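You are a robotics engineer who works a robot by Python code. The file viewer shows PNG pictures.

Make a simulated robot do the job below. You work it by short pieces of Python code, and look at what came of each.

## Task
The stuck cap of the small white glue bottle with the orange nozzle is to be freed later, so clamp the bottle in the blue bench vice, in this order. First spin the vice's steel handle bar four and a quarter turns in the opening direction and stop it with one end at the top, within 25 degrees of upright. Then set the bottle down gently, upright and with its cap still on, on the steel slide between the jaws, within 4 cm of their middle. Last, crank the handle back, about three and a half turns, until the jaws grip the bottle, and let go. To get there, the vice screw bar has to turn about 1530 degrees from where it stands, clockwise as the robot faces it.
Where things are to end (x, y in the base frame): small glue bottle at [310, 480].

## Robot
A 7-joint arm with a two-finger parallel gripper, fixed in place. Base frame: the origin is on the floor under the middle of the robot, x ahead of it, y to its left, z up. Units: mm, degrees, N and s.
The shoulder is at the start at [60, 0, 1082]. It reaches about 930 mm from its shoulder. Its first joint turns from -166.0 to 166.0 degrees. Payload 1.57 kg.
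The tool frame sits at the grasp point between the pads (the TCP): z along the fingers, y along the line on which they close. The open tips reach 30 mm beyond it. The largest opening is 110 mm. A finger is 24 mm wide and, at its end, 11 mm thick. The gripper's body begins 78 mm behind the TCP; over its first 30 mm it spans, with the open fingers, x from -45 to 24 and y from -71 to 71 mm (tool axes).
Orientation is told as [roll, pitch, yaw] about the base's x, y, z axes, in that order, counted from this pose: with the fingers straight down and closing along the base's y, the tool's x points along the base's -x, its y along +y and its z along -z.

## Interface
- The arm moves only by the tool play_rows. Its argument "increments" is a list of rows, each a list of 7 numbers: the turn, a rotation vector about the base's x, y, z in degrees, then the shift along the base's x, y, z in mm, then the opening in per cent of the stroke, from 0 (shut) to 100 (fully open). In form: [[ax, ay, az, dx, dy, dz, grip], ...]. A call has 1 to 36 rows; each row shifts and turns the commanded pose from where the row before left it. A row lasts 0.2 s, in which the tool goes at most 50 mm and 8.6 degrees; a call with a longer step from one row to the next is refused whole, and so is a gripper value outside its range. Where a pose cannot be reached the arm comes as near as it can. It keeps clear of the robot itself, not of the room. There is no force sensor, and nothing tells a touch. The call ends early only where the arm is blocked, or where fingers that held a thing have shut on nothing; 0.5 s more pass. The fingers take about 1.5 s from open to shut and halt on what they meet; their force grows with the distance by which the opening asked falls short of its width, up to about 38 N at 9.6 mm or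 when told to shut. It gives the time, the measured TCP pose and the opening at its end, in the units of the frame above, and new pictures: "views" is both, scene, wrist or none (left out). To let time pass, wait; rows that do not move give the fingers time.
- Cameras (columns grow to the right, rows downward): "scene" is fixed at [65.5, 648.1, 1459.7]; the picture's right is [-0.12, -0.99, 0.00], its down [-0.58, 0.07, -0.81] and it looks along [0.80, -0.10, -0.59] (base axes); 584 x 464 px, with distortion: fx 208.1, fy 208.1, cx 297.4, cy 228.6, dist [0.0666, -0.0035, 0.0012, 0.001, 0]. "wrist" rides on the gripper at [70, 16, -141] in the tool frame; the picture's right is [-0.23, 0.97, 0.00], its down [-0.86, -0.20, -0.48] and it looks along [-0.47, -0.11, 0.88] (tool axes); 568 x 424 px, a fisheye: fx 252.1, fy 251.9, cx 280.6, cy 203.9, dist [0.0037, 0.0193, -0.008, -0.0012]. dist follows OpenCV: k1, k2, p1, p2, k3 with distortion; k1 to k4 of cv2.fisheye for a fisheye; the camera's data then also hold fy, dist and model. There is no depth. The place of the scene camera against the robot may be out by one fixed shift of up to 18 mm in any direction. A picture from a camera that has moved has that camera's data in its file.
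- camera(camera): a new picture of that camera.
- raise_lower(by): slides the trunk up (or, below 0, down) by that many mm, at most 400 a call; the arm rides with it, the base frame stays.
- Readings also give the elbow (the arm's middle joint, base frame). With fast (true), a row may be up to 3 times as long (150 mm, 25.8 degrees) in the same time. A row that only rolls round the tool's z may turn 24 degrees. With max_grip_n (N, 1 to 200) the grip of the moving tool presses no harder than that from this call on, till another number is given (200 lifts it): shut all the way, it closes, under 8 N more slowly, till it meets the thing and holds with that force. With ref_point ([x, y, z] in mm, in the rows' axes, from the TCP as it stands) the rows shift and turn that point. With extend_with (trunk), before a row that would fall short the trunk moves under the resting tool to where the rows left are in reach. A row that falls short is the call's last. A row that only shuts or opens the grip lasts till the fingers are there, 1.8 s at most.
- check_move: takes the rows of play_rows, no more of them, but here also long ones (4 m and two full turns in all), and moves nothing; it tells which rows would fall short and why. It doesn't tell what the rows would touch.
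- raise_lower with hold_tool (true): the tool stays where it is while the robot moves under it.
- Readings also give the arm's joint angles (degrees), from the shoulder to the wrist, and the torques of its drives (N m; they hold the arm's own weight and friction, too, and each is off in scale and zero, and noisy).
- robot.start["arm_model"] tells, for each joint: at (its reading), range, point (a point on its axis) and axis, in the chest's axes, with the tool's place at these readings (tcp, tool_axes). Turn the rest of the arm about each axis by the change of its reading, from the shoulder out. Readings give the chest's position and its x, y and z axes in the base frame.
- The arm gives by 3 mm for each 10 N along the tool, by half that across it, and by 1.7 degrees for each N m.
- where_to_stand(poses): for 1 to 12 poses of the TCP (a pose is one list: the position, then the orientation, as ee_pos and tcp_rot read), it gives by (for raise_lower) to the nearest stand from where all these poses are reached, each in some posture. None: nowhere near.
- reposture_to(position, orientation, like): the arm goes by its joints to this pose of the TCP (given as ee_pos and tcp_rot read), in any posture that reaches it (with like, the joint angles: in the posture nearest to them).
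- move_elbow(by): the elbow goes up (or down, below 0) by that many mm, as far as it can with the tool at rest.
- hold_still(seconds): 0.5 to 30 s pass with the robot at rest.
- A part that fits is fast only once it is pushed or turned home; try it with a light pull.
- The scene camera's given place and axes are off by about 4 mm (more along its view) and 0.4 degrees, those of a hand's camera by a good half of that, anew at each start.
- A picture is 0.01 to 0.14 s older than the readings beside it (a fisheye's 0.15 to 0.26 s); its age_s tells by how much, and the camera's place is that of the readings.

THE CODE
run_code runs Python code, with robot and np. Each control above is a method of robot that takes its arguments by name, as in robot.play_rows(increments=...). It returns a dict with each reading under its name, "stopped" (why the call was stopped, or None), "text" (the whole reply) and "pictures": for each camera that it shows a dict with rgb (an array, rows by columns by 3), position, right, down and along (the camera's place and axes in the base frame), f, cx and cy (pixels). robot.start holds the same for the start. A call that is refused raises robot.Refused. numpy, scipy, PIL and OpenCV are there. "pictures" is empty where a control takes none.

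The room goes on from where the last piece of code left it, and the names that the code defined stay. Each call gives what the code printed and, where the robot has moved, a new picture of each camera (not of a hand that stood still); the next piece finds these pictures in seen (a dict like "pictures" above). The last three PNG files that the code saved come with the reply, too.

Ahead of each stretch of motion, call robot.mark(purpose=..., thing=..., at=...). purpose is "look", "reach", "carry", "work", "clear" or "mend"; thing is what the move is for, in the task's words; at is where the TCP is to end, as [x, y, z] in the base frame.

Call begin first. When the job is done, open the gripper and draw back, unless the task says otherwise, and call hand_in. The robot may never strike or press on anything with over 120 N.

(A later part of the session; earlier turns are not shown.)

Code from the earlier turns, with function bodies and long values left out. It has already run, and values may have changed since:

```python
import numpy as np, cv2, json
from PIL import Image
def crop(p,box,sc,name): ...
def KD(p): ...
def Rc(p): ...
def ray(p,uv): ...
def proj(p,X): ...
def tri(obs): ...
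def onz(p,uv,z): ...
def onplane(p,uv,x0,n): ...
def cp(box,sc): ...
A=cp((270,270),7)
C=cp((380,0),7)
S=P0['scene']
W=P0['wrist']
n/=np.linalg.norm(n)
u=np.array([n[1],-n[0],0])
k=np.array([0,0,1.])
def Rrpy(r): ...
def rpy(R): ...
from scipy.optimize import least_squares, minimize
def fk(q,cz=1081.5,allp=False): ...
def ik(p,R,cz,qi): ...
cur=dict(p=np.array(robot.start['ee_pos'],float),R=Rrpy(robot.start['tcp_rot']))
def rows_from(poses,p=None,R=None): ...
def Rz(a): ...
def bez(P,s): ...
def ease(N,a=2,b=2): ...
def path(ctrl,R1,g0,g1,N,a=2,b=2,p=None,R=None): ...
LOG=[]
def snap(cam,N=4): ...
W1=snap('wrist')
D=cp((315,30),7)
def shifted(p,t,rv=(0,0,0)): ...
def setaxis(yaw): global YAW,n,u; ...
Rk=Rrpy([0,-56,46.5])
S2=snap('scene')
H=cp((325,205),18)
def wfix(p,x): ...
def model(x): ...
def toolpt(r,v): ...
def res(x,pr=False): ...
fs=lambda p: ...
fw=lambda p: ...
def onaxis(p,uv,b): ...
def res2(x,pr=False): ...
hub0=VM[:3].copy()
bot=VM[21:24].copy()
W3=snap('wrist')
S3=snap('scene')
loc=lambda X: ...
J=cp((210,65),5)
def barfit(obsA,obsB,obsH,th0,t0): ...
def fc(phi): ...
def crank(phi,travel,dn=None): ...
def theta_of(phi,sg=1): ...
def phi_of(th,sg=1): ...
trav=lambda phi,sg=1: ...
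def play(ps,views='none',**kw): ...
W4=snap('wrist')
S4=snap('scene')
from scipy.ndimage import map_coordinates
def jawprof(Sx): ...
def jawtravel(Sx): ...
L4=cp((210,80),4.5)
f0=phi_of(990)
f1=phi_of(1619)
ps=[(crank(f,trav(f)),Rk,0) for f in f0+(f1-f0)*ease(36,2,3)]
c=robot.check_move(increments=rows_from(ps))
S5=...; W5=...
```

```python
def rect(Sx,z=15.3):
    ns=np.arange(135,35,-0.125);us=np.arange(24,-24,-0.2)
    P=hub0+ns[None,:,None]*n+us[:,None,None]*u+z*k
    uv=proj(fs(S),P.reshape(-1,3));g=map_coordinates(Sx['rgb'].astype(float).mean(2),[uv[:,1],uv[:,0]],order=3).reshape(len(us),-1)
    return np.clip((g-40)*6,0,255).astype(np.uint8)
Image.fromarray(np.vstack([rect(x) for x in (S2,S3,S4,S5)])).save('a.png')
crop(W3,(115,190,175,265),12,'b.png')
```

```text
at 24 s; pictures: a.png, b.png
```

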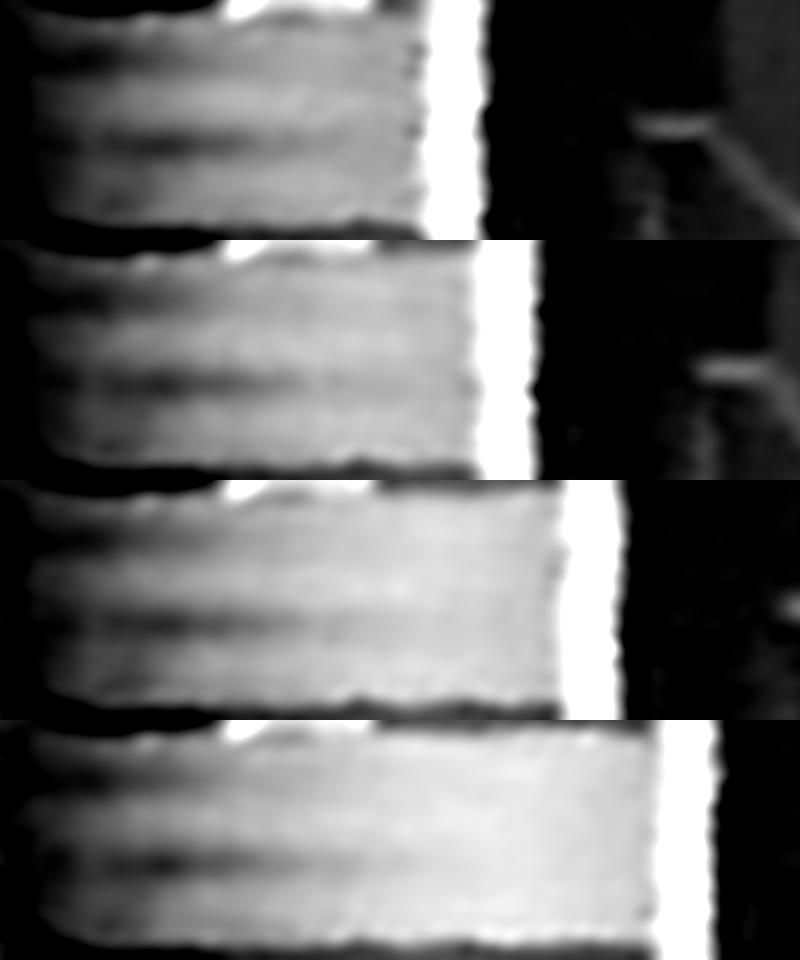

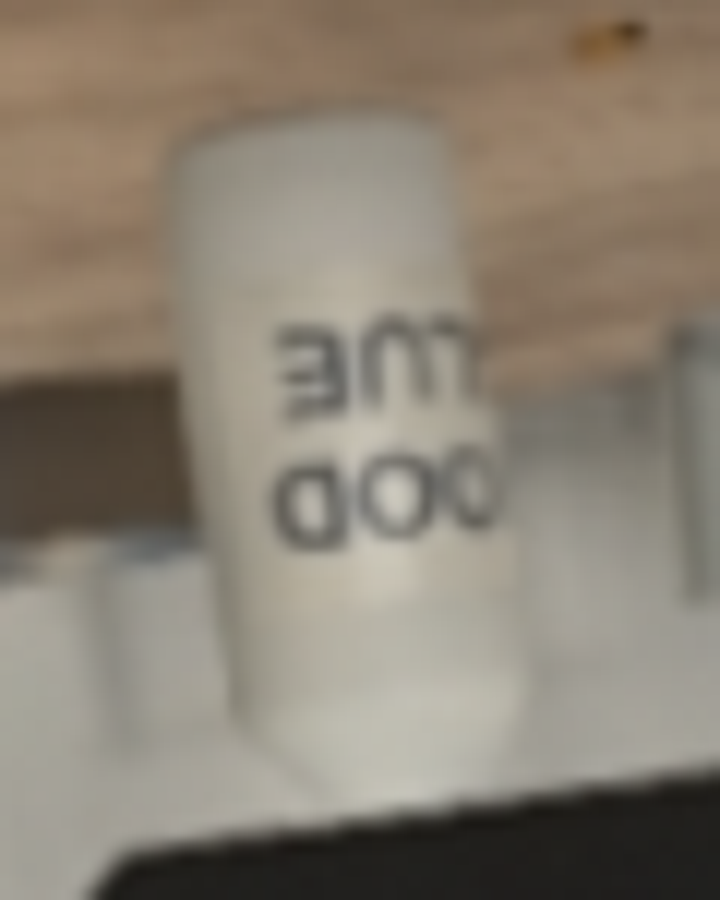

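```python
wl=lambda a,b,c:hub0+a*u+b*n+c*k
GY=32.;gd=np.array([np.cos(np.radians(GY)),np.sin(np.radians(GY)),0]);Rg=Rrpy([0,-56,GY])
gp=np.array([bot[0],bot[1],963.])
pre=gp-75*gd+15*k
ps=path([wl(120,-62,-32),wl(300,0,60),pre],Rg,0,0,14,2,2)
ps=[(p,R,float(np.clip((loc(p)[0]-50)/2.0,0,100))) for p,R,g in ps]
for p,R,g in ps:print(loc(p),round(g))
Rp=Rrpy([0,-56,YAW])
c=robot.check_move(increments=rows_from(ps+[(gp,Rg,100),(gp+60*k,Rg,50),(wl(250,200,200),Rp,50),(wl(0,80,200),Rp,50),(wl(0,80,99),Rp,50)]));print(c['text'])
if 'every row' in c['text']:
    robot.mark(purpose='reach',thing="small glue bottle",at=[float(x) for x in gp])
    r=play(ps)
    W6=snap('wrist');S6=snap('scene');print(jawtravel(S6))
    crop(W6,(200,70,360,260),5.5,'a.png')
    crop(S6,(270,190,450,410),5,'b.png')
```

```text
[ 29.8 -40.9 -40.5] 0
[ 55.4 -43.1 -35.6] 3
[ 93.1 -41.  -25.7] 22
[129.7 -33.5 -14.2] 40
[164.8 -21.1  -2. ] 57
[198.   -4.3  10. ] 74
[229.   16.9  21.3] 89
[257.1  42.1  31.4] 100
[282.1  71.   39.8] 100
[303.4 103.2  46.1] 100
[320.8 138.   50.2] 100
[334.4 174.6  52. ] 100
[341.3 199.8  52. ] 100
[344.1 212.5  51.6] 100
every row is in reach
clock: 27.6
ee_pos: [648.1, 334.7, 977.2]
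tcp_rot: [0.3, -56.0, 31.7]
width: 110.2
joint angles: [-28.1, 3.8, 47.9, 74.9, -3.2, -2.5, -2.1]
joint torques: [-0.71, -16.88, -13.16, -9.25, 0.01, -1.18, 0.07]
elbow: [198.5, 74.9, 1304.1]
joints allow a turn about the tool's z of: [170.0, -170.0]
trunk travel left (down, up): [-489.0, 101.0]
chest position: [-1.1, -0.2, 1078.1]
chest axes: [[1.0, 0.0, 0.0003], [0.0, 1.0, -0.0001], [-0.0003, 0.0001, 1.0]]
cmd [647.9 335.3 978. ] [ -0. -56.  32.] err(u,n,k) [ 0.6 -0.3 -0.8]
25.3499999999999
at 28 s; pictures: scene, wrist, a.png, b.png
```

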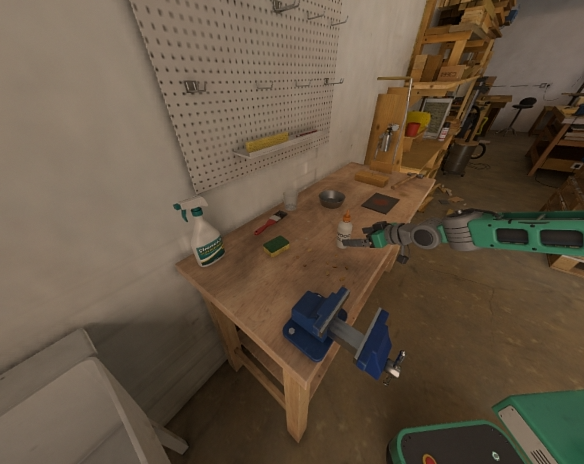

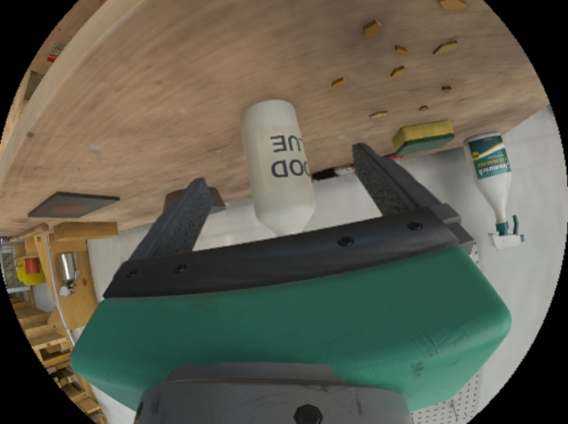

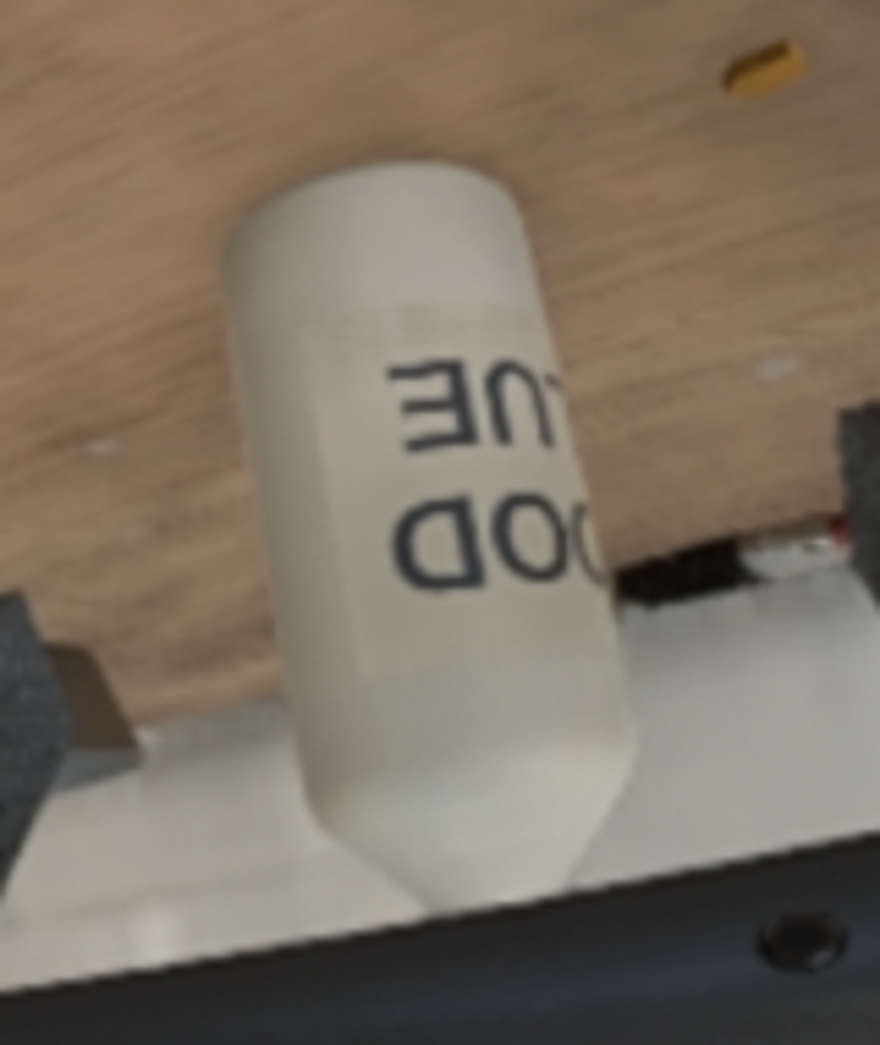

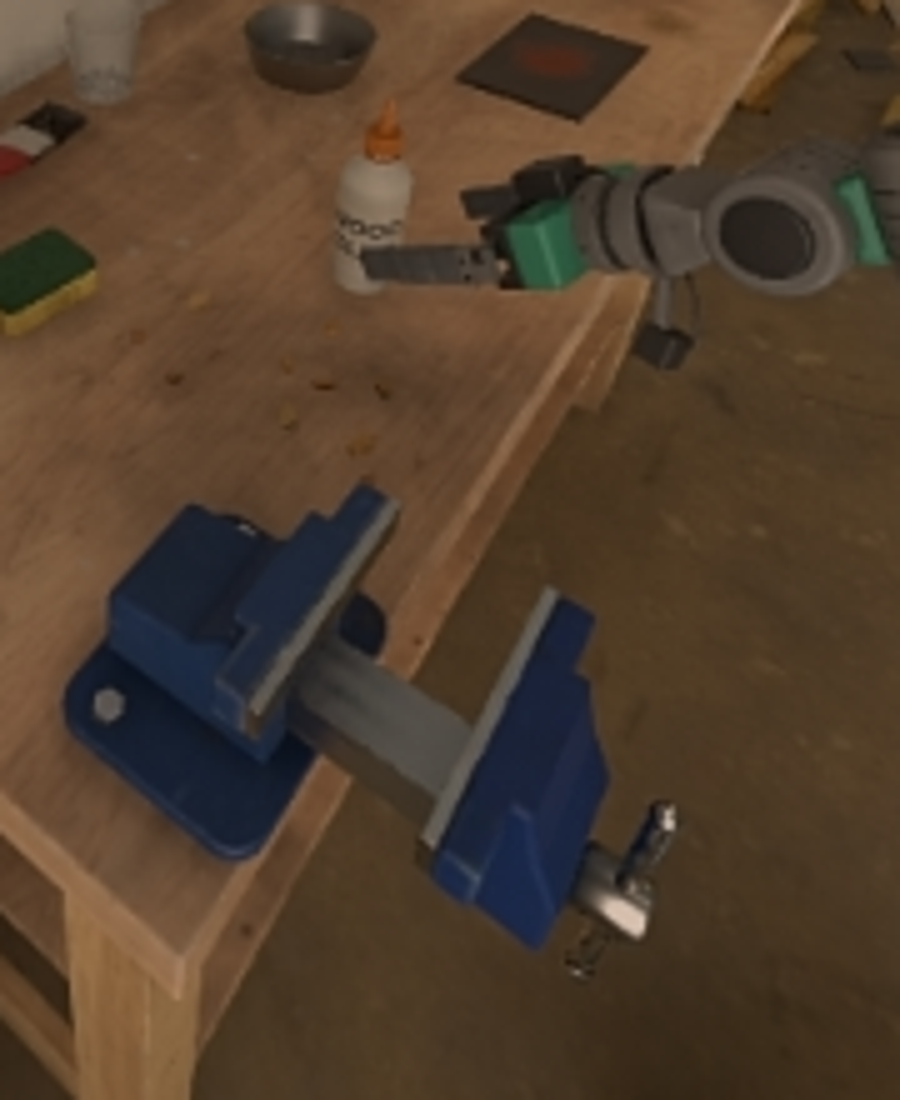

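```python
M6=cp((200,70),5.5);N6=cp((270,190),5);Q3=cp((115,190),12)
sil=[(fw(W6),M6(*a)) for a in ((226,290),(250,470),(277,640),(300,770),(530,240),(562,380),(592,510),(622,650))]
sil2=[(fw(W3),Q3(*a)) for a in ((165,200),(190,450),(455,180),(490,380))]+[(fs(S),H(*a)) for a in ((232,400),(490,410),(207,700),(436,700))]
def f(x):
    o=[]
    for w,L in ((1,sil),(0.4,sil2)):
        for p,uv in L:
            oo,d=ray(p,uv);o.append(w*(abs(d[0]*(oo[1]-x[1])-d[1]*(oo[0]-x[0]))/np.hypot(*d[:2])-x[2]))
    for a in ((290,188),(350,168),(410,160),(470,170)):
        o.append(0.5*(np.linalg.norm(onz(fw(W6),M6(*a),x[3])[:2]-x[:2])-x[2]+1))
    for uv in (H(392,240),H(418,90)):
        oo,d=ray(fs(S),uv);o.append(0.6*(d[0]*(oo[1]-x[1])-d[1]*(oo[0]-x[0]))/np.hypot(*d[:2]))
    o.append((x[3]-879)/1.5)
    return o
sb=least_squares(f,[711,375,28,879]);print(sb.x,sb.fun)
print('shoulder',onaxis(fw(W6),M6(308,810),sb.x),onaxis(fw(W6),M6(637,745),sb.x))
print('cam in scene',proj(fs(S),W6['position']),N6(663,348))
Rt=Rrpy(r['tcp_rot'])
for yy in (0,16,30,60):print(Rt.T@(onplane(fs(S),N6(663,348),toolpt(r,(0,yy,0)),Rt[:,1])-r['ee_pos']))
print(proj(fs(S),[toolpt(r,(-12,60,30)),toolpt(r,(-12,-55,30))]),N6(361,252),N6(460,192))
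crop(S6,(330,205,450,280),9,'a.png')
```

```text
[717.7 373.2  28.3 881.9] [-0.7  0.3  0.6  0.7  0.3  0.2  0.3  0.2 -0.8 -0.4  0.1  0.7 -0.  -0.3
 -1.6 -0.1 -0.5 -0.5 -0.3 -0.5 -0.4 -0.5  2. ]
shoulder (np.float64(-28.9), np.float64(984.3)) (np.float64(27.7), np.float64(984.2))
cam in scene [[398.9 256.6]] (402.2, 259.2)
[  88.4   -0.  -136.7]
[  80.    16.  -148.2]
[  72.6   30.  -158.2]
[  56.8   60.  -179.6]
[[343.  239.2]
 [362.2 228. ]] (341.8, 240.0) (361.6, 228.0)
at 28 s; pictures: a.png
```

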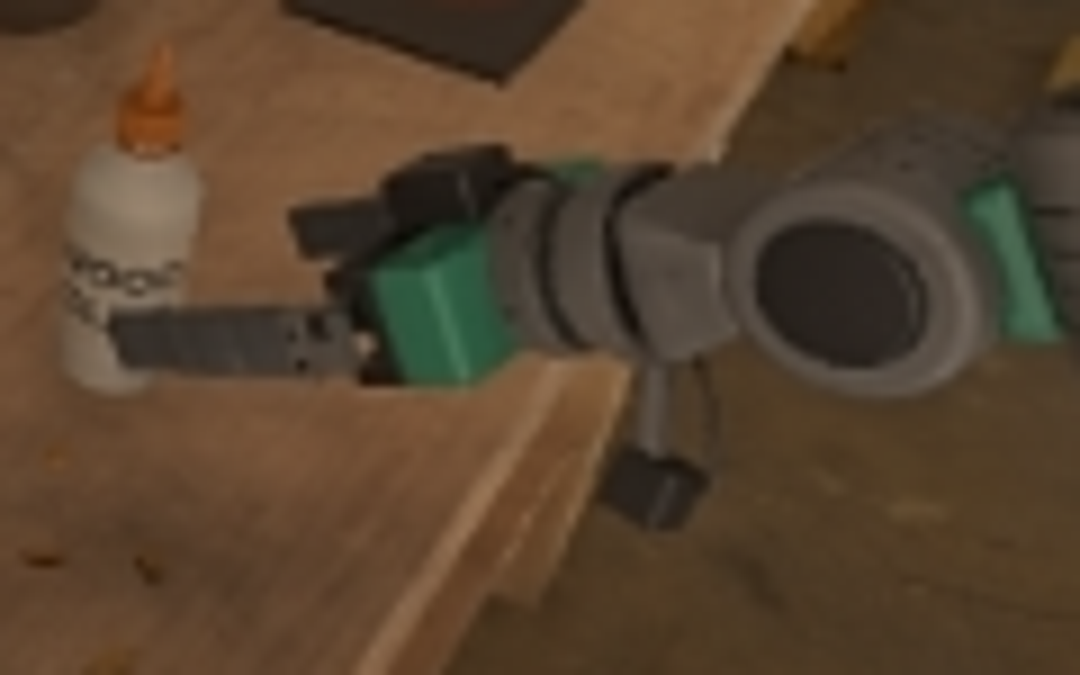

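```python
gp=np.array([716.5,373.3,966.5])
robot.mark(purpose='reach',thing="small glue bottle",at=[float(x) for x in gp])
ps=path([gp],Rg,100,80,5,1,2)+[(gp,Rg,0)]
r=play(ps,max_grip_n=20)
W7=snap('wrist');S7=snap('scene');rG=r
crop(W7,(190,40,370,260),4.5,'a.png')
crop(S7,(315,200,395,260),12,'b.png')
```

```text
clock: 30.7
ee_pos: [716.9, 372.1, 965.6]
tcp_rot: [0.4, -55.8, 31.4]
width: 55.4
joint angles: [-28.1, 22.8, 40.8, 57.0, -3.3, 3.6, -1.7]
joint torques: [-0.32, -20.76, -14.17, -9.8, -0.19, -1.06, 0.03]
elbow: [252.7, 102.6, 1257.3]
joints allow a turn about the tool's z of: [170.0, -170.0]
trunk travel left (down, up): [-486.0, 104.0]
chest position: [-0.8, -0.2, 1078.1]
chest axes: [[1.0, -0.0001, 0.0], [0.0001, 1.0, -0.0001], [0.0, 0.0001, 1.0]]
cmd [716.5 373.3 966.5] [  0. -56.  32.] err(u,n,k) [ 1.1 -0.6 -0.9]
at 31 s; pictures: scene, wrist, a.png, b.png
```

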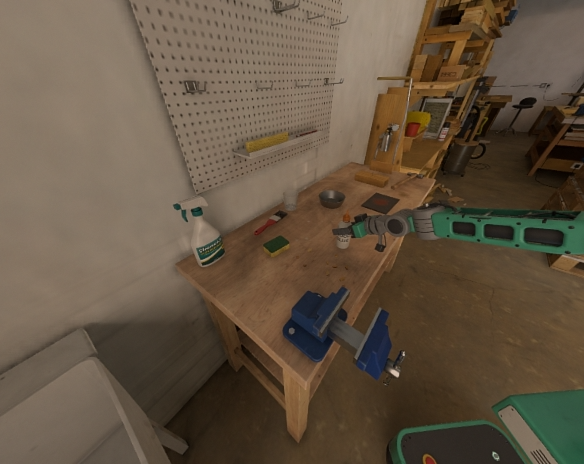

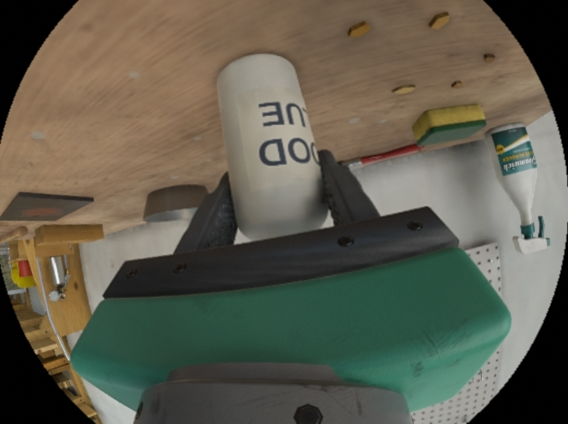

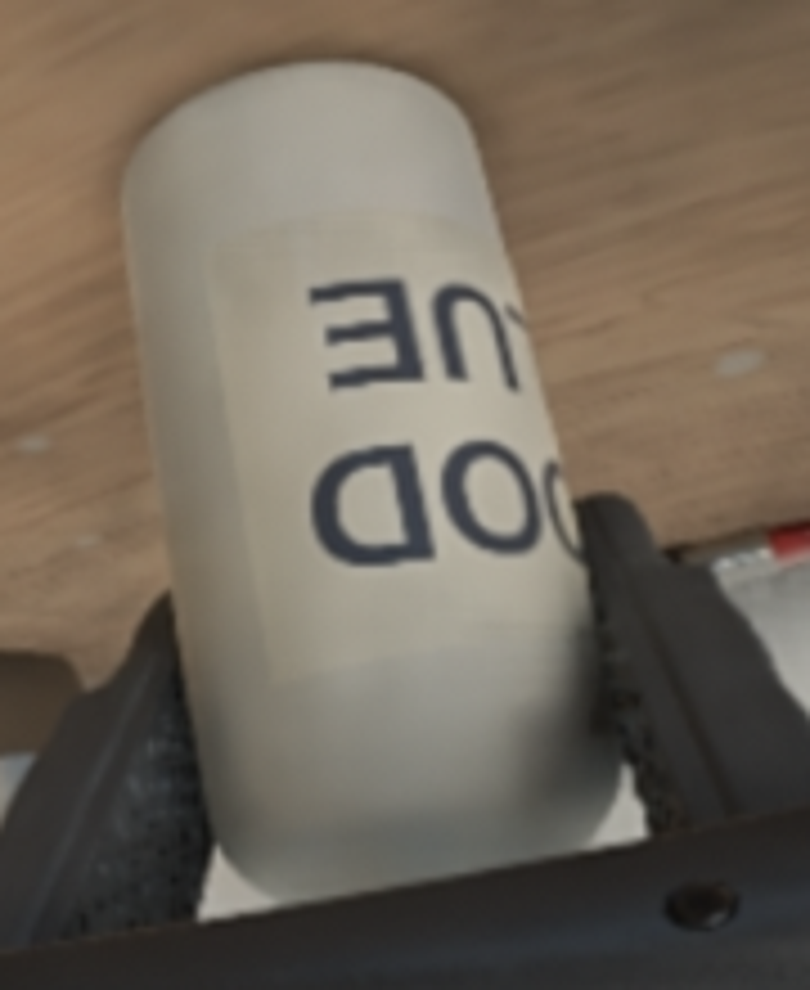

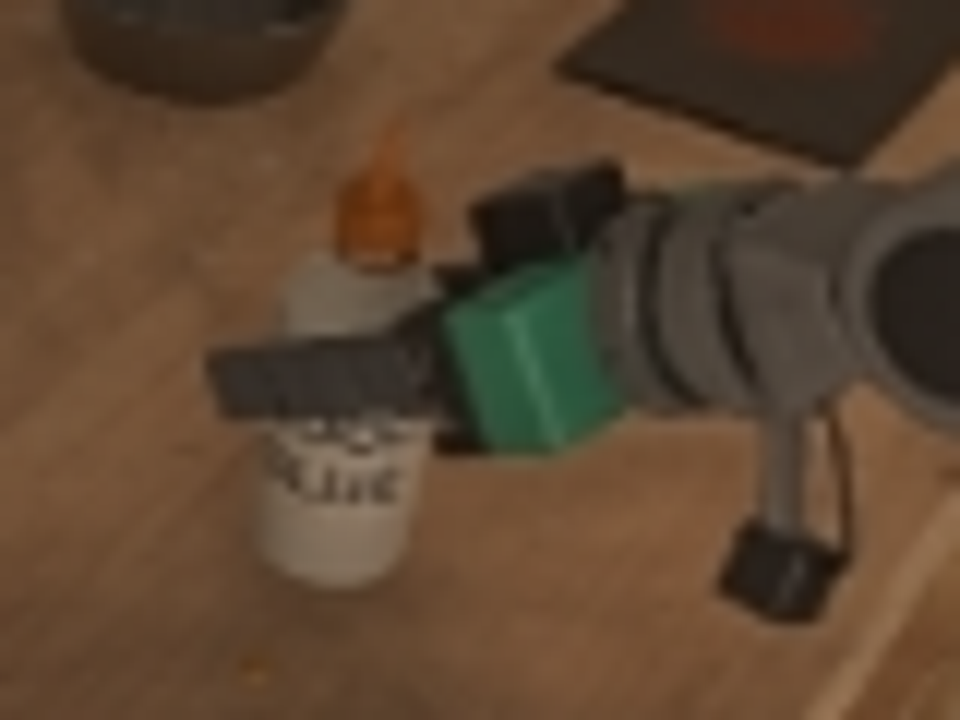

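```python
M7=cp((190,40),4.5)
def cylfit(p,sides,base,x0,rad=28.2):
    def f(x):
        c=x[:3];a=np.array([x[3],x[4],1]);a/=np.linalg.norm(a);o=[]
        for uv in sides:
            oo,d=ray(p,uv);m=np.cross(d,a);o.append(abs((oo-c)@m)/np.linalg.norm(m)-rad)
        for uv in base:o.append(np.linalg.norm(onplane(p,uv,c,a)-c)-rad+0.5)
        return o
    s=least_squares(f,np.r_[x0,0,0]);print('base',s.x[:3],'tilt deg',np.degrees(s.x[3:]),'res',s.fun);return s.x
SID=[M7(*a) for a in ((126,250),(146,400),(168,560),(490,180),(520,290),(560,440))];BAS=[M7(*a) for a in ((180,103),(260,69),(330,61),(400,71))]
cb=cylfit(fw(W7),SID,BAS,[717,373,880])
print('rel',(cb[:3]-r['ee_pos'])@gd,(cb[:3]-r['ee_pos'])@np.cross(k,gd),cb[2]-r['ee_pos'][2])
above=wl(0,82,182)
ps=path([gp+150*k,wl(110,110,250),above],Rp,0,0,17,3,3)
for p,R,g in ps:print(loc(p),end='')
c=robot.check_move(increments=rows_from(ps+[(wl(0,80,99),Rp,0)]));print(c['text'])
if 'every row' in c['text']:
    robot.mark(purpose='carry',thing="small glue bottle",at=[float(x) for x in wl(0,80,100)])
    r=play(ps)
    W8=snap('wrist');S8=snap('scene')
    crop(W8,(160,0,400,250),4.5,'a.png')
    crop(S8,(290,240,440,400),6.5,'b.png')
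```

```text
base [714.6 371.2 882.9] tilt deg [-1.1 -0.4] res [-0.  -0.2 -0.   0.2  0.   0.   0.4  0.1 -0.2 -0.3]
rel -2.470357982230566 0.4618224686689159 -82.65220628865677
[365.9 287.6  49.1][363.4 285.9  66.7][355.1 280.2  91.6][337.5 268.3 120.4][315.  253.3 143.9][289.4 236.6 162.8][262.1 219.  177.8][233.4 201.  189.7][203.8 182.8 198.8][173.4 164.8 205.1][142.5 147.  208.9][111.  129.8 209.8][ 79.1 113.6 207.6][ 47.   98.8 201.5][ 23.1  89.2 193.6][  7.6  84.1 186.4][ -0.  82. 182.]every row is in reach
clock: 34.6
ee_pos: [311.9, 484.9, 1108.4]
tcp_rot: [0.1, -56.1, 45.0]
width: 55.4
joint angles: [-78.0, -26.0, 42.7, 97.5, 27.5, 12.9, 13.3]
joint torques: [-0.17, -9.91, -12.95, -11.84, 0.49, -1.48, 0.0]
elbow: [62.9, 12.7, 1358.8]
joints allow a turn about the tool's z of: [160.0, -180.0]
trunk travel left (down, up): [-486.0, 104.0]
chest position: [-0.7, -0.1, 1078.1]
chest axes: [[1.0, 0.0, -0.0001], [0.0, 1.0, -0.0002], [0.0001, 0.0002, 1.0]]
cmd [ 311.4  484.5 1108.4] [  0.  -56.   45.3] err(u,n,k) [ 0.   0.6 -0. ]
at 35 s; pictures: scene, wrist, a.png, b.png
```

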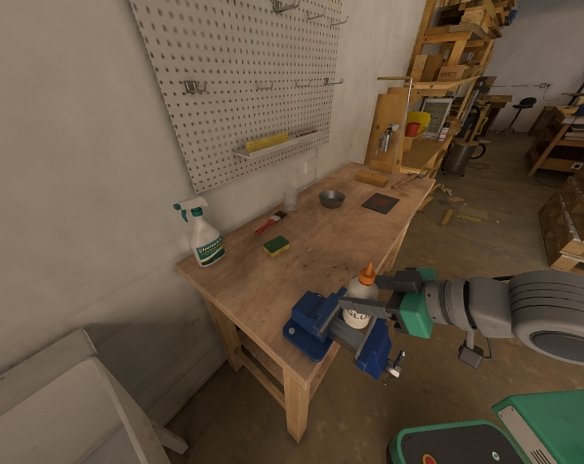

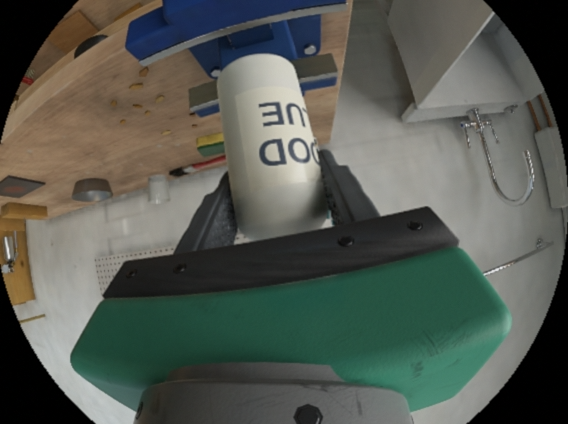

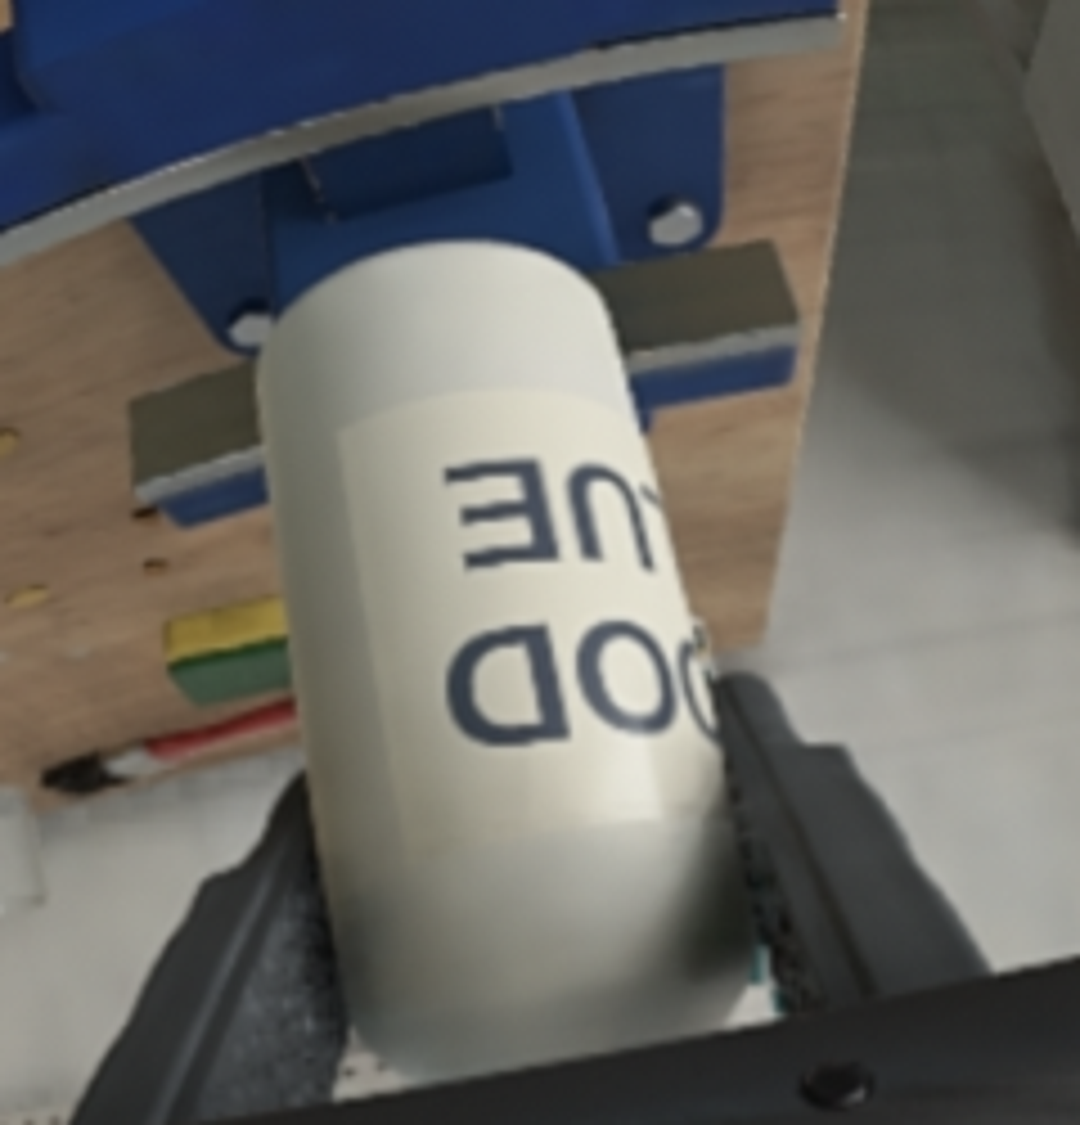

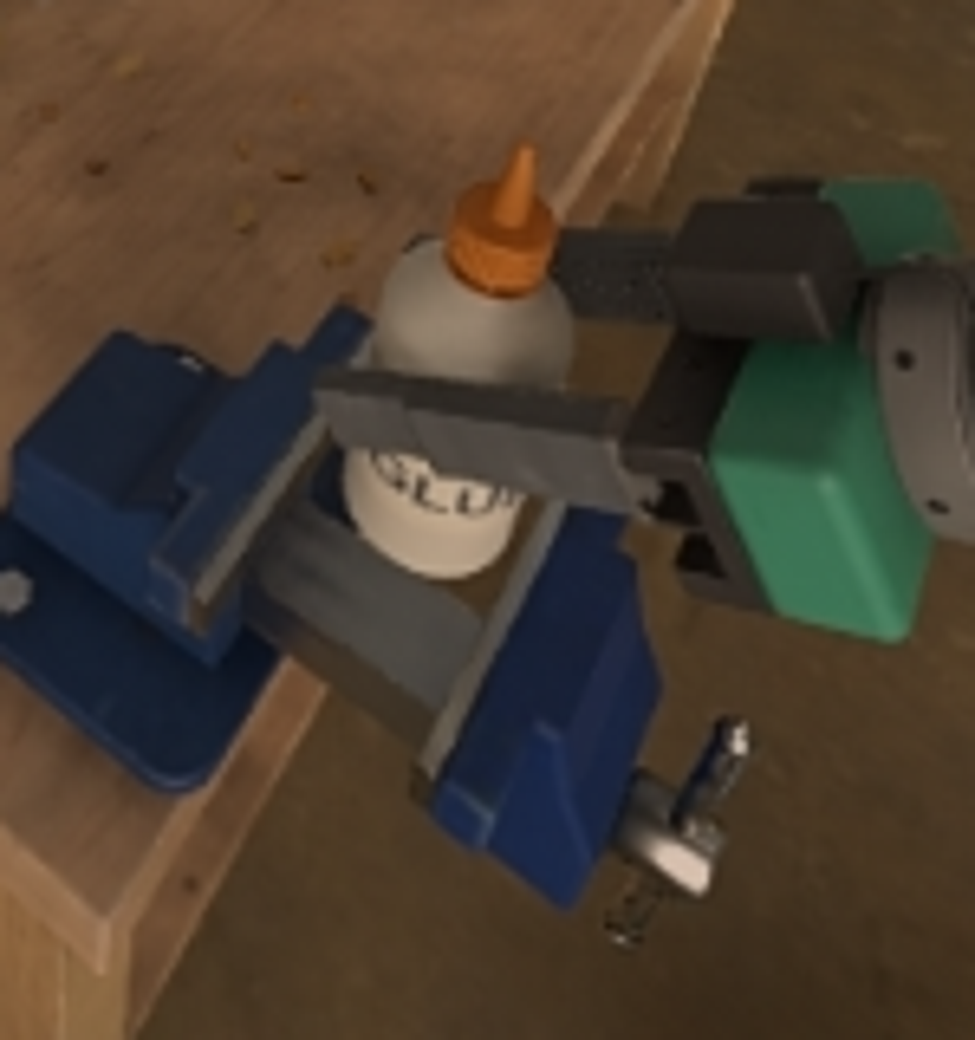

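```python
M8=cp((160,0),4.5);N8=cp((290,240),6.5)
def T(*o):
    X,e=tri(o);return loc(X),e
print('fixR',T((fw(W8),M8(134,487)),(fs(S),A(558,148)),(fw(W),C(657,640))))
print('fixL',T((fw(W8),M8(799,322)),(fs(S),A(360,440)),(fw(W),C(895,232))))
print('movL',T((fw(W8),M8(840,48)),(fs(S),N8(420,766))))
print('slideR',T((fw(W8),M8(335,219)),(fw(W),C(603,485)),(fs(S),A(468,325))))
print('slideL',T((fw(W8),M8(511,175)),(fw(W),C(678,378)),(fs(S),A(408,412))))
print('tip',loc(onplane(fs(S),N8(526,148),hub0,u)),'cap',loc(onplane(fs(S),N8(500,240),hub0,u)))
def cylfit2(sides,base,x0,rad=None):
    def f(x):
        c=x[:3];a=k+x[3]*u+x[4]*n;a/=np.linalg.norm(a);o=[]
        for p,uv in sides:
            oo,d=ray(p,uv);m=np.cross(d,a);o.append(abs((oo-c)@m)/np.linalg.norm(m)-x[5])
        for p,uv in base:o.append(np.linalg.norm(onplane(p,uv,c,a)-c)-x[5]+0.3)
        return o
    s=least_squares(f,np.r_[x0,0,0,28.3]);print('base',loc(s.x[:3]),'tilt u,n',np.degrees(s.x[3:5]),'r',round(s.x[5],2),'res',s.fun);return s.x
cb=cylfit2([(fw(W8),M8(*a)) for a in ((261,430),(281,580),(302,740),(625,360),(655,470),(695,620))]+[(fs(S),N8(*a)) for a in ((346,470),(375,320),(573,345),(522,510))],
 [(fw(W8),M8(*a)) for a in ((315,283),(395,248),(465,240),(535,251))]+[(fs(S),N8(*a)) for a in ((360,535),(400,568),(450,579),(490,565))],wl(0,80,98))
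print(loc(r['ee_pos']))
```

```text
fixR (array([ 72.2, 127.8,  75.5]), [0.8, 1.5, 1.9])
fixL (array([-69.9, 126.5,  76.6]), [0.7, 0.2, 0.8])
movL (array([-70.4,  48.2,  77.8]), [0.7, 0.7])
slideR (array([ 22.2, 131.9,  15.1]), [0.9, 0.8, 0.7])
slideL (array([-20.3, 133. ,  15.2]), [0.2, 1.0, 0.9])
tip [  0.   80.2 267. ] cap [  0.   80.2 229.1]
base [-1.5 80.3 97.5] tilt u,n [0.1 0.6] r 28.41 res [ 0.1 -0.1  0.2 -0.2 -0.1  0.3 -0.4 -0.3 -0.2  0.6  0.2  0.2 -0.2 -0.8
  0.8  0.5 -0.1 -0.4]
[  0.   82.6 182. ]
at 35 s; pictures: none, as the robot has not moved
```

```python
ks=[174,160,143,127,115,107.5,103.5,101.3,99.9,98.9]
ps=[(wl(min(2,0.7*(i+1)),82,z),Rp,0) for i,z in enumerate(ks)]
r=play(ps)
W9=snap('wrist');S9=snap('scene')
crop(W9,(160,0,400,250),4.5,'a.png')
crop(S9,(290,240,440,400),6.5,'b.png')
def shift(a,b,box):
    g=lambda p:cv2.cvtColor(p['rgb'],cv2.COLOR_RGB2GRAY).astype(np.float32)
    t=g(a)[box[1]:box[3],box[0]:box[2]];M=np.array([[1,0,box[0]],[0,1,box[1]]],np.float32)
    cc,M=cv2.findTransformECC(t,g(b),M,cv2.MOTION_TRANSLATION,(3,100,1e-6),None,1);return round(float(M[0,2]-box[0]),2),round(float(M[1,2]-box[1]),2),round(cc,3)
print(shift(W7,W8,(255,130,305,170)),shift(W8,W9,(255,130,305,170)))
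```

```text
clock: 36.7
ee_pos: [312.5, 483.3, 1028.2]
tcp_rot: [0.3, -56.1, 45.0]
width: 55.4
joint angles: [-77.5, -22.5, 48.5, 100.2, 26.3, 2.1, 18.6]
joint torques: [-0.24, -9.8, -11.02, -8.32, 0.42, -0.9, 0.06]
elbow: [69.2, 43.0, 1346.1]
joints allow a turn about the tool's z of: [150.0, -190.0]
trunk travel left (down, up): [-486.0, 104.0]
chest position: [-0.8, -0.2, 1078.2]
chest axes: [[1.0, 0.0, 0.0], [0.0, 1.0, -0.0001], [0.0, 0.0001, 1.0]]
cmd [ 312.9  483.1 1025.3] [  0.  -56.   45.3] err(u,n,k) [-0.4 -0.1  2.9]
(-0.0, -0.05, 0.96) (0.06, 0.09, 0.802)
at 37 s; pictures: scene, wrist, a.png, b.png
```

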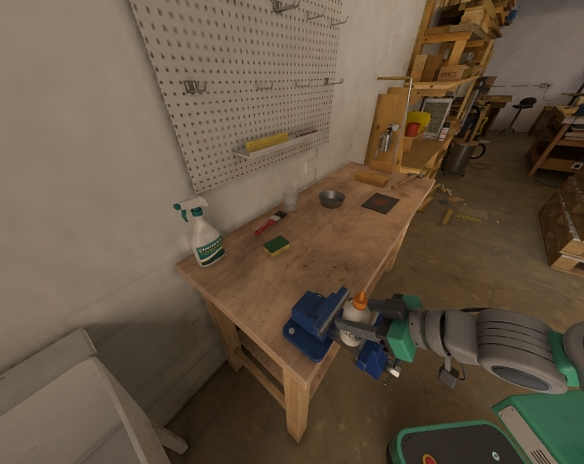

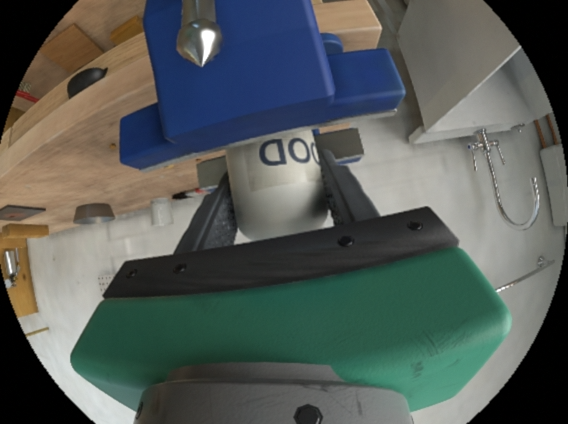

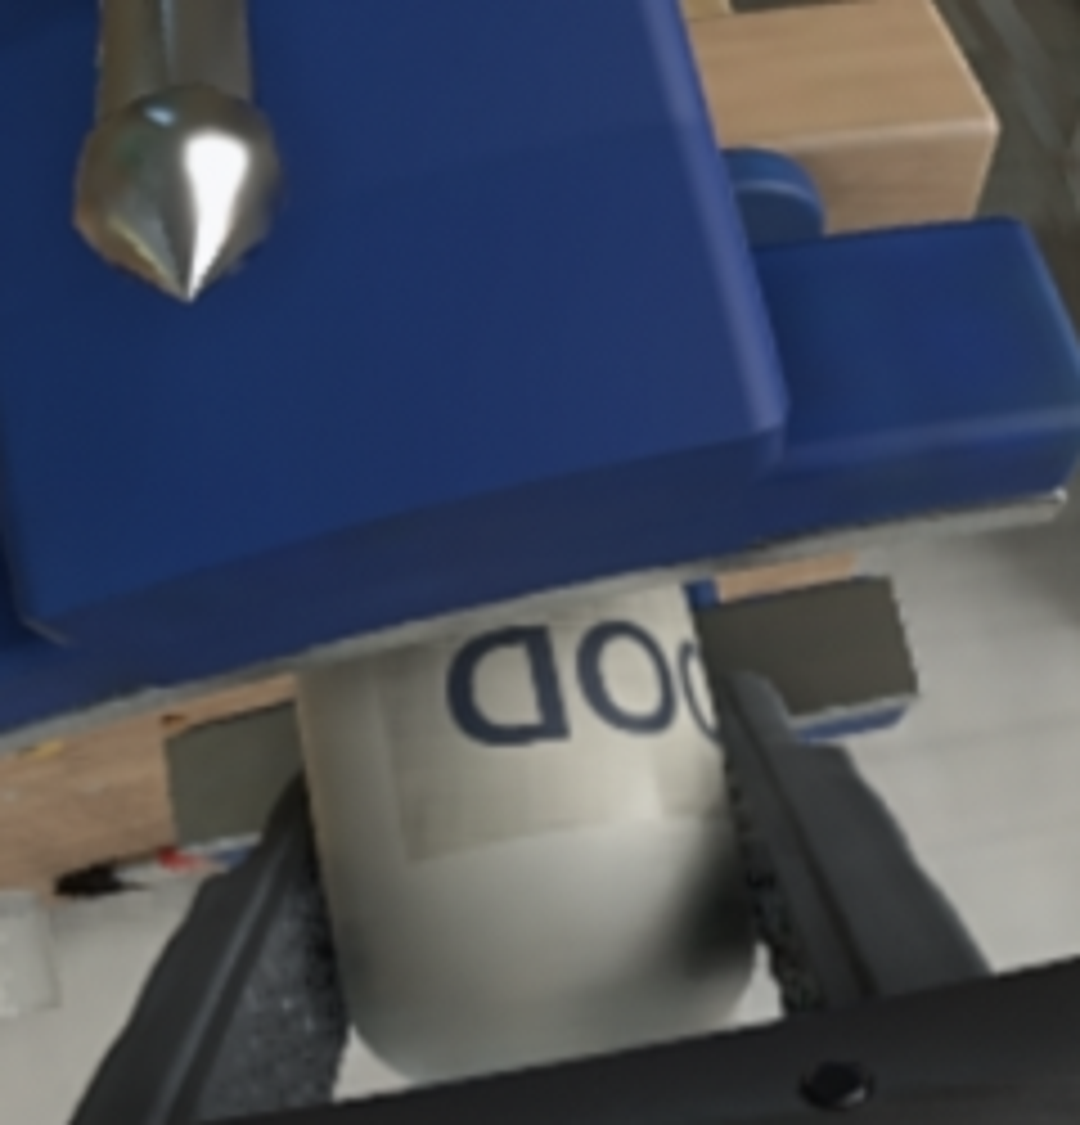

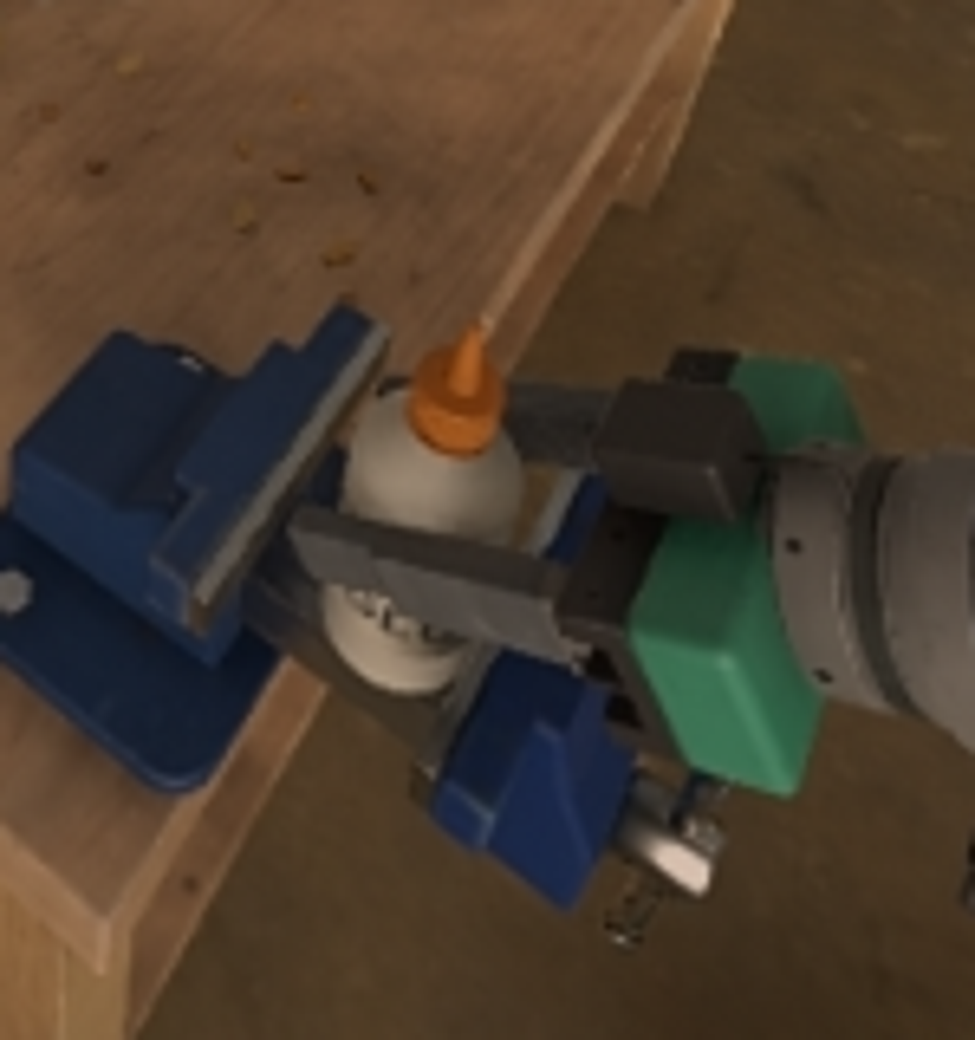

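```python
def tcp_from_cam(p):
    Rct=Rc(W8).T@Rrpy(LOG[-2]['tcp_rot']) if 'RCT' not in globals() else RCT
    return p['position']+Rc(p)@OCT
RCT=Rc(W).T@Rrpy(robot.start['tcp_rot']);OCT=Rc(W).T@(np.array(robot.start['ee_pos'])-W['position'])
Wn=snap('wrist',2)
for p in (W7,W8,W9,Wn):print(loc(tcp_from_cam(p)),rpy(Rc(p)@RCT))
print('fixL',T((fw(W9),M8(916,692)),(fw(W8),M8(799,322)),(fs(S),A(360,440))))
print('fixL on plane W9',loc(onplane(fw(W9),M8(916,692),wl(0,127,0),n)),'W8',loc(onplane(fw(W8),M8(799,322),wl(0,127,0),n)))
print('fixLb on plane W9',loc(onplane(fw(W9),M8(890,575),wl(0,127,0),n)),'W8',loc(onplane(fw(W8),M8(769,238),wl(0,127,0),n)))
print('fixRb on plane W9',loc(onplane(fw(W9),M8(164,740),wl(0,127,0),n)),'W8',loc(onplane(fw(W8),M8(128,402),wl(0,127,0),n)))
print('tip',loc(onplane(fs(S),N8(478,325),wl(2,0,0),u)),'cap',loc(onplane(fs(S),N8(457,404),wl(2,0,0),u)))
for uv in ((340,655),(375,686),(410,695),(445,686)):print([round(float(np.linalg.norm(loc(onz(fs(S),N8(*uv),hub0[2]+z))[:2]-[0.1,79.6])),1) for z in (13,15,17,19)])
for q in LOG:print(q['clock'],q['joint torques'],q['joint angles'])
```

```text
[367.  287.3  38.6] [  0.5 -55.7  31.5]
[ -1.4  82.2 180.4] [ -0.1 -56.   45.2]
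[ -0.7  81.5 101.3] [  0.  -56.   45.2]
[ -0.7  81.5 101.3] [  0.  -56.   45.2]
fixL (array([-69.7, 126.2,  77. ]), [0.8, 0.8, 0.4])
fixL on plane W9 [-69.9 127.   77.6] W8 [-69.6 127.   75.6]
fixLb on plane W9 [-71.1 127.   54.5] W8 [-69.7 127.   52.8]
fixRb on plane W9 [ 72.1 127.   54.5] W8 [ 72.8 127.   52.9]
tip [  2.   80.  188.2] cap [  2.   79.7 148. ]
[26.3, 27.1, 27.9, 28.8]
[25.8, 26.8, 27.9, 28.9]
[25.3, 26.3, 27.2, 28.2]
[25.6, 26.2, 26.7, 27.3]
2.3 [0.22, -1.79, -7.34, -10.03, 0.12, -0.77, 0.07] [-62.1, -48.9, 28.0, 128.1, 18.0, 37.5, 17.7]
4.0 [-0.41, -2.75, -7.65, -8.18, 0.97, -0.95, 0.06] [-88.4, -47.1, 43.4, 137.1, 33.5, -1.2, 27.6]
9.3 [-0.07, -4.84, -9.64, -8.42, 0.75, -0.95, 0.0] [-81.0, -37.0, 51.3, 124.3, 28.1, -8.8, 25.5]
16.7 [-0.6, -9.52, -11.63, -8.47, 1.71, -1.56, 0.05] [-100.6, -24.0, 63.0, 106.7, 42.5, -4.5, 42.2]
24.3 [-1.36, -5.62, -9.02, -6.31, 0.71, -0.86, 0.01] [-91.4, -33.3, 69.7, 114.8, 37.2, -14.0, 39.7]
27.6 [-0.71, -16.88, -13.16, -9.25, 0.01, -1.18, 0.07] [-28.1, 3.8, 47.9, 74.9, -3.2, -2.5, -2.1]
30.7 [-0.32, -20.76, -14.17, -9.8, -0.19, -1.06, 0.03] [-28.1, 22.8, 40.8, 57.0, -3.3, 3.6, -1.7]
34.6 [-0.17, -9.91, -12.95, -11.84, 0.49, -1.48, 0.0] [-78.0, -26.0, 42.7, 97.5, 27.5, 12.9, 13.3]
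36.7 [-0.24, -9.8, -11.02, -8.32, 0.42, -0.9, 0.06] [-77.5, -22.5, 48.5, 100.2, 26.3, 2.1, 18.6]
at 37 s; pictures: none, as the robot has not moved
```

```python
end=wl(36,-42,118)
robot.mark(purpose='clear',thing="small glue bottle",at=[float(x) for x in end])
ps=[(cur['p'].copy(),Rp,70)]
for (a,b,c_,g) in ((2,76,104,72),(2,61,114,72),(2,40,125,72),(3,17,132,72),(9,-4,134,40),(18,-21,132,0),(27,-33,127,0),(33,-39,122,0),(36,-42,118,0)):
    ps.append((wl(a,b,c_),Rp if b>0 else Rk,g))
c=robot.check_move(increments=rows_from(ps));print(c['text'])
r=play(ps)
W10=snap('wrist');S10=snap('scene');print(jawtravel(S10))
crop(W10,(200,0,450,250),4,'a.png')
crop(S10,(290,240,440,400),6.5,'b.png')
```

```text
every row is in reach
clock: 39.8
ee_pos: [250.3, 369.8, 1043.8]
tcp_rot: [0.5, -56.1, 46.2]
width: 49.7
joint angles: [-87.0, -49.7, 43.9, 127.5, 32.7, 8.2, 20.4]
joint torques: [-0.26, -2.75, -8.52, -9.64, 0.65, -1.1, 0.07]
elbow: [54.7, -96.2, 1339.6]
joints allow a turn about the tool's z of: [160.0, -190.0]
trunk travel left (down, up): [-486.0, 104.0]
chest position: [-0.5, 1.1, 1074.8]
chest axes: [[1.0, 0.0, 0.0], [0.0, 1.0, -0.0001], [0.0, 0.0001, 1.0]]
cmd [ 249.8  371.  1044.4] [  0.  -56.   46.5] err(u,n,k) [ 1.2 -0.5 -0.6]
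25.3499999999999
at 41 s; pictures: scene, wrist, a.png, b.png
```

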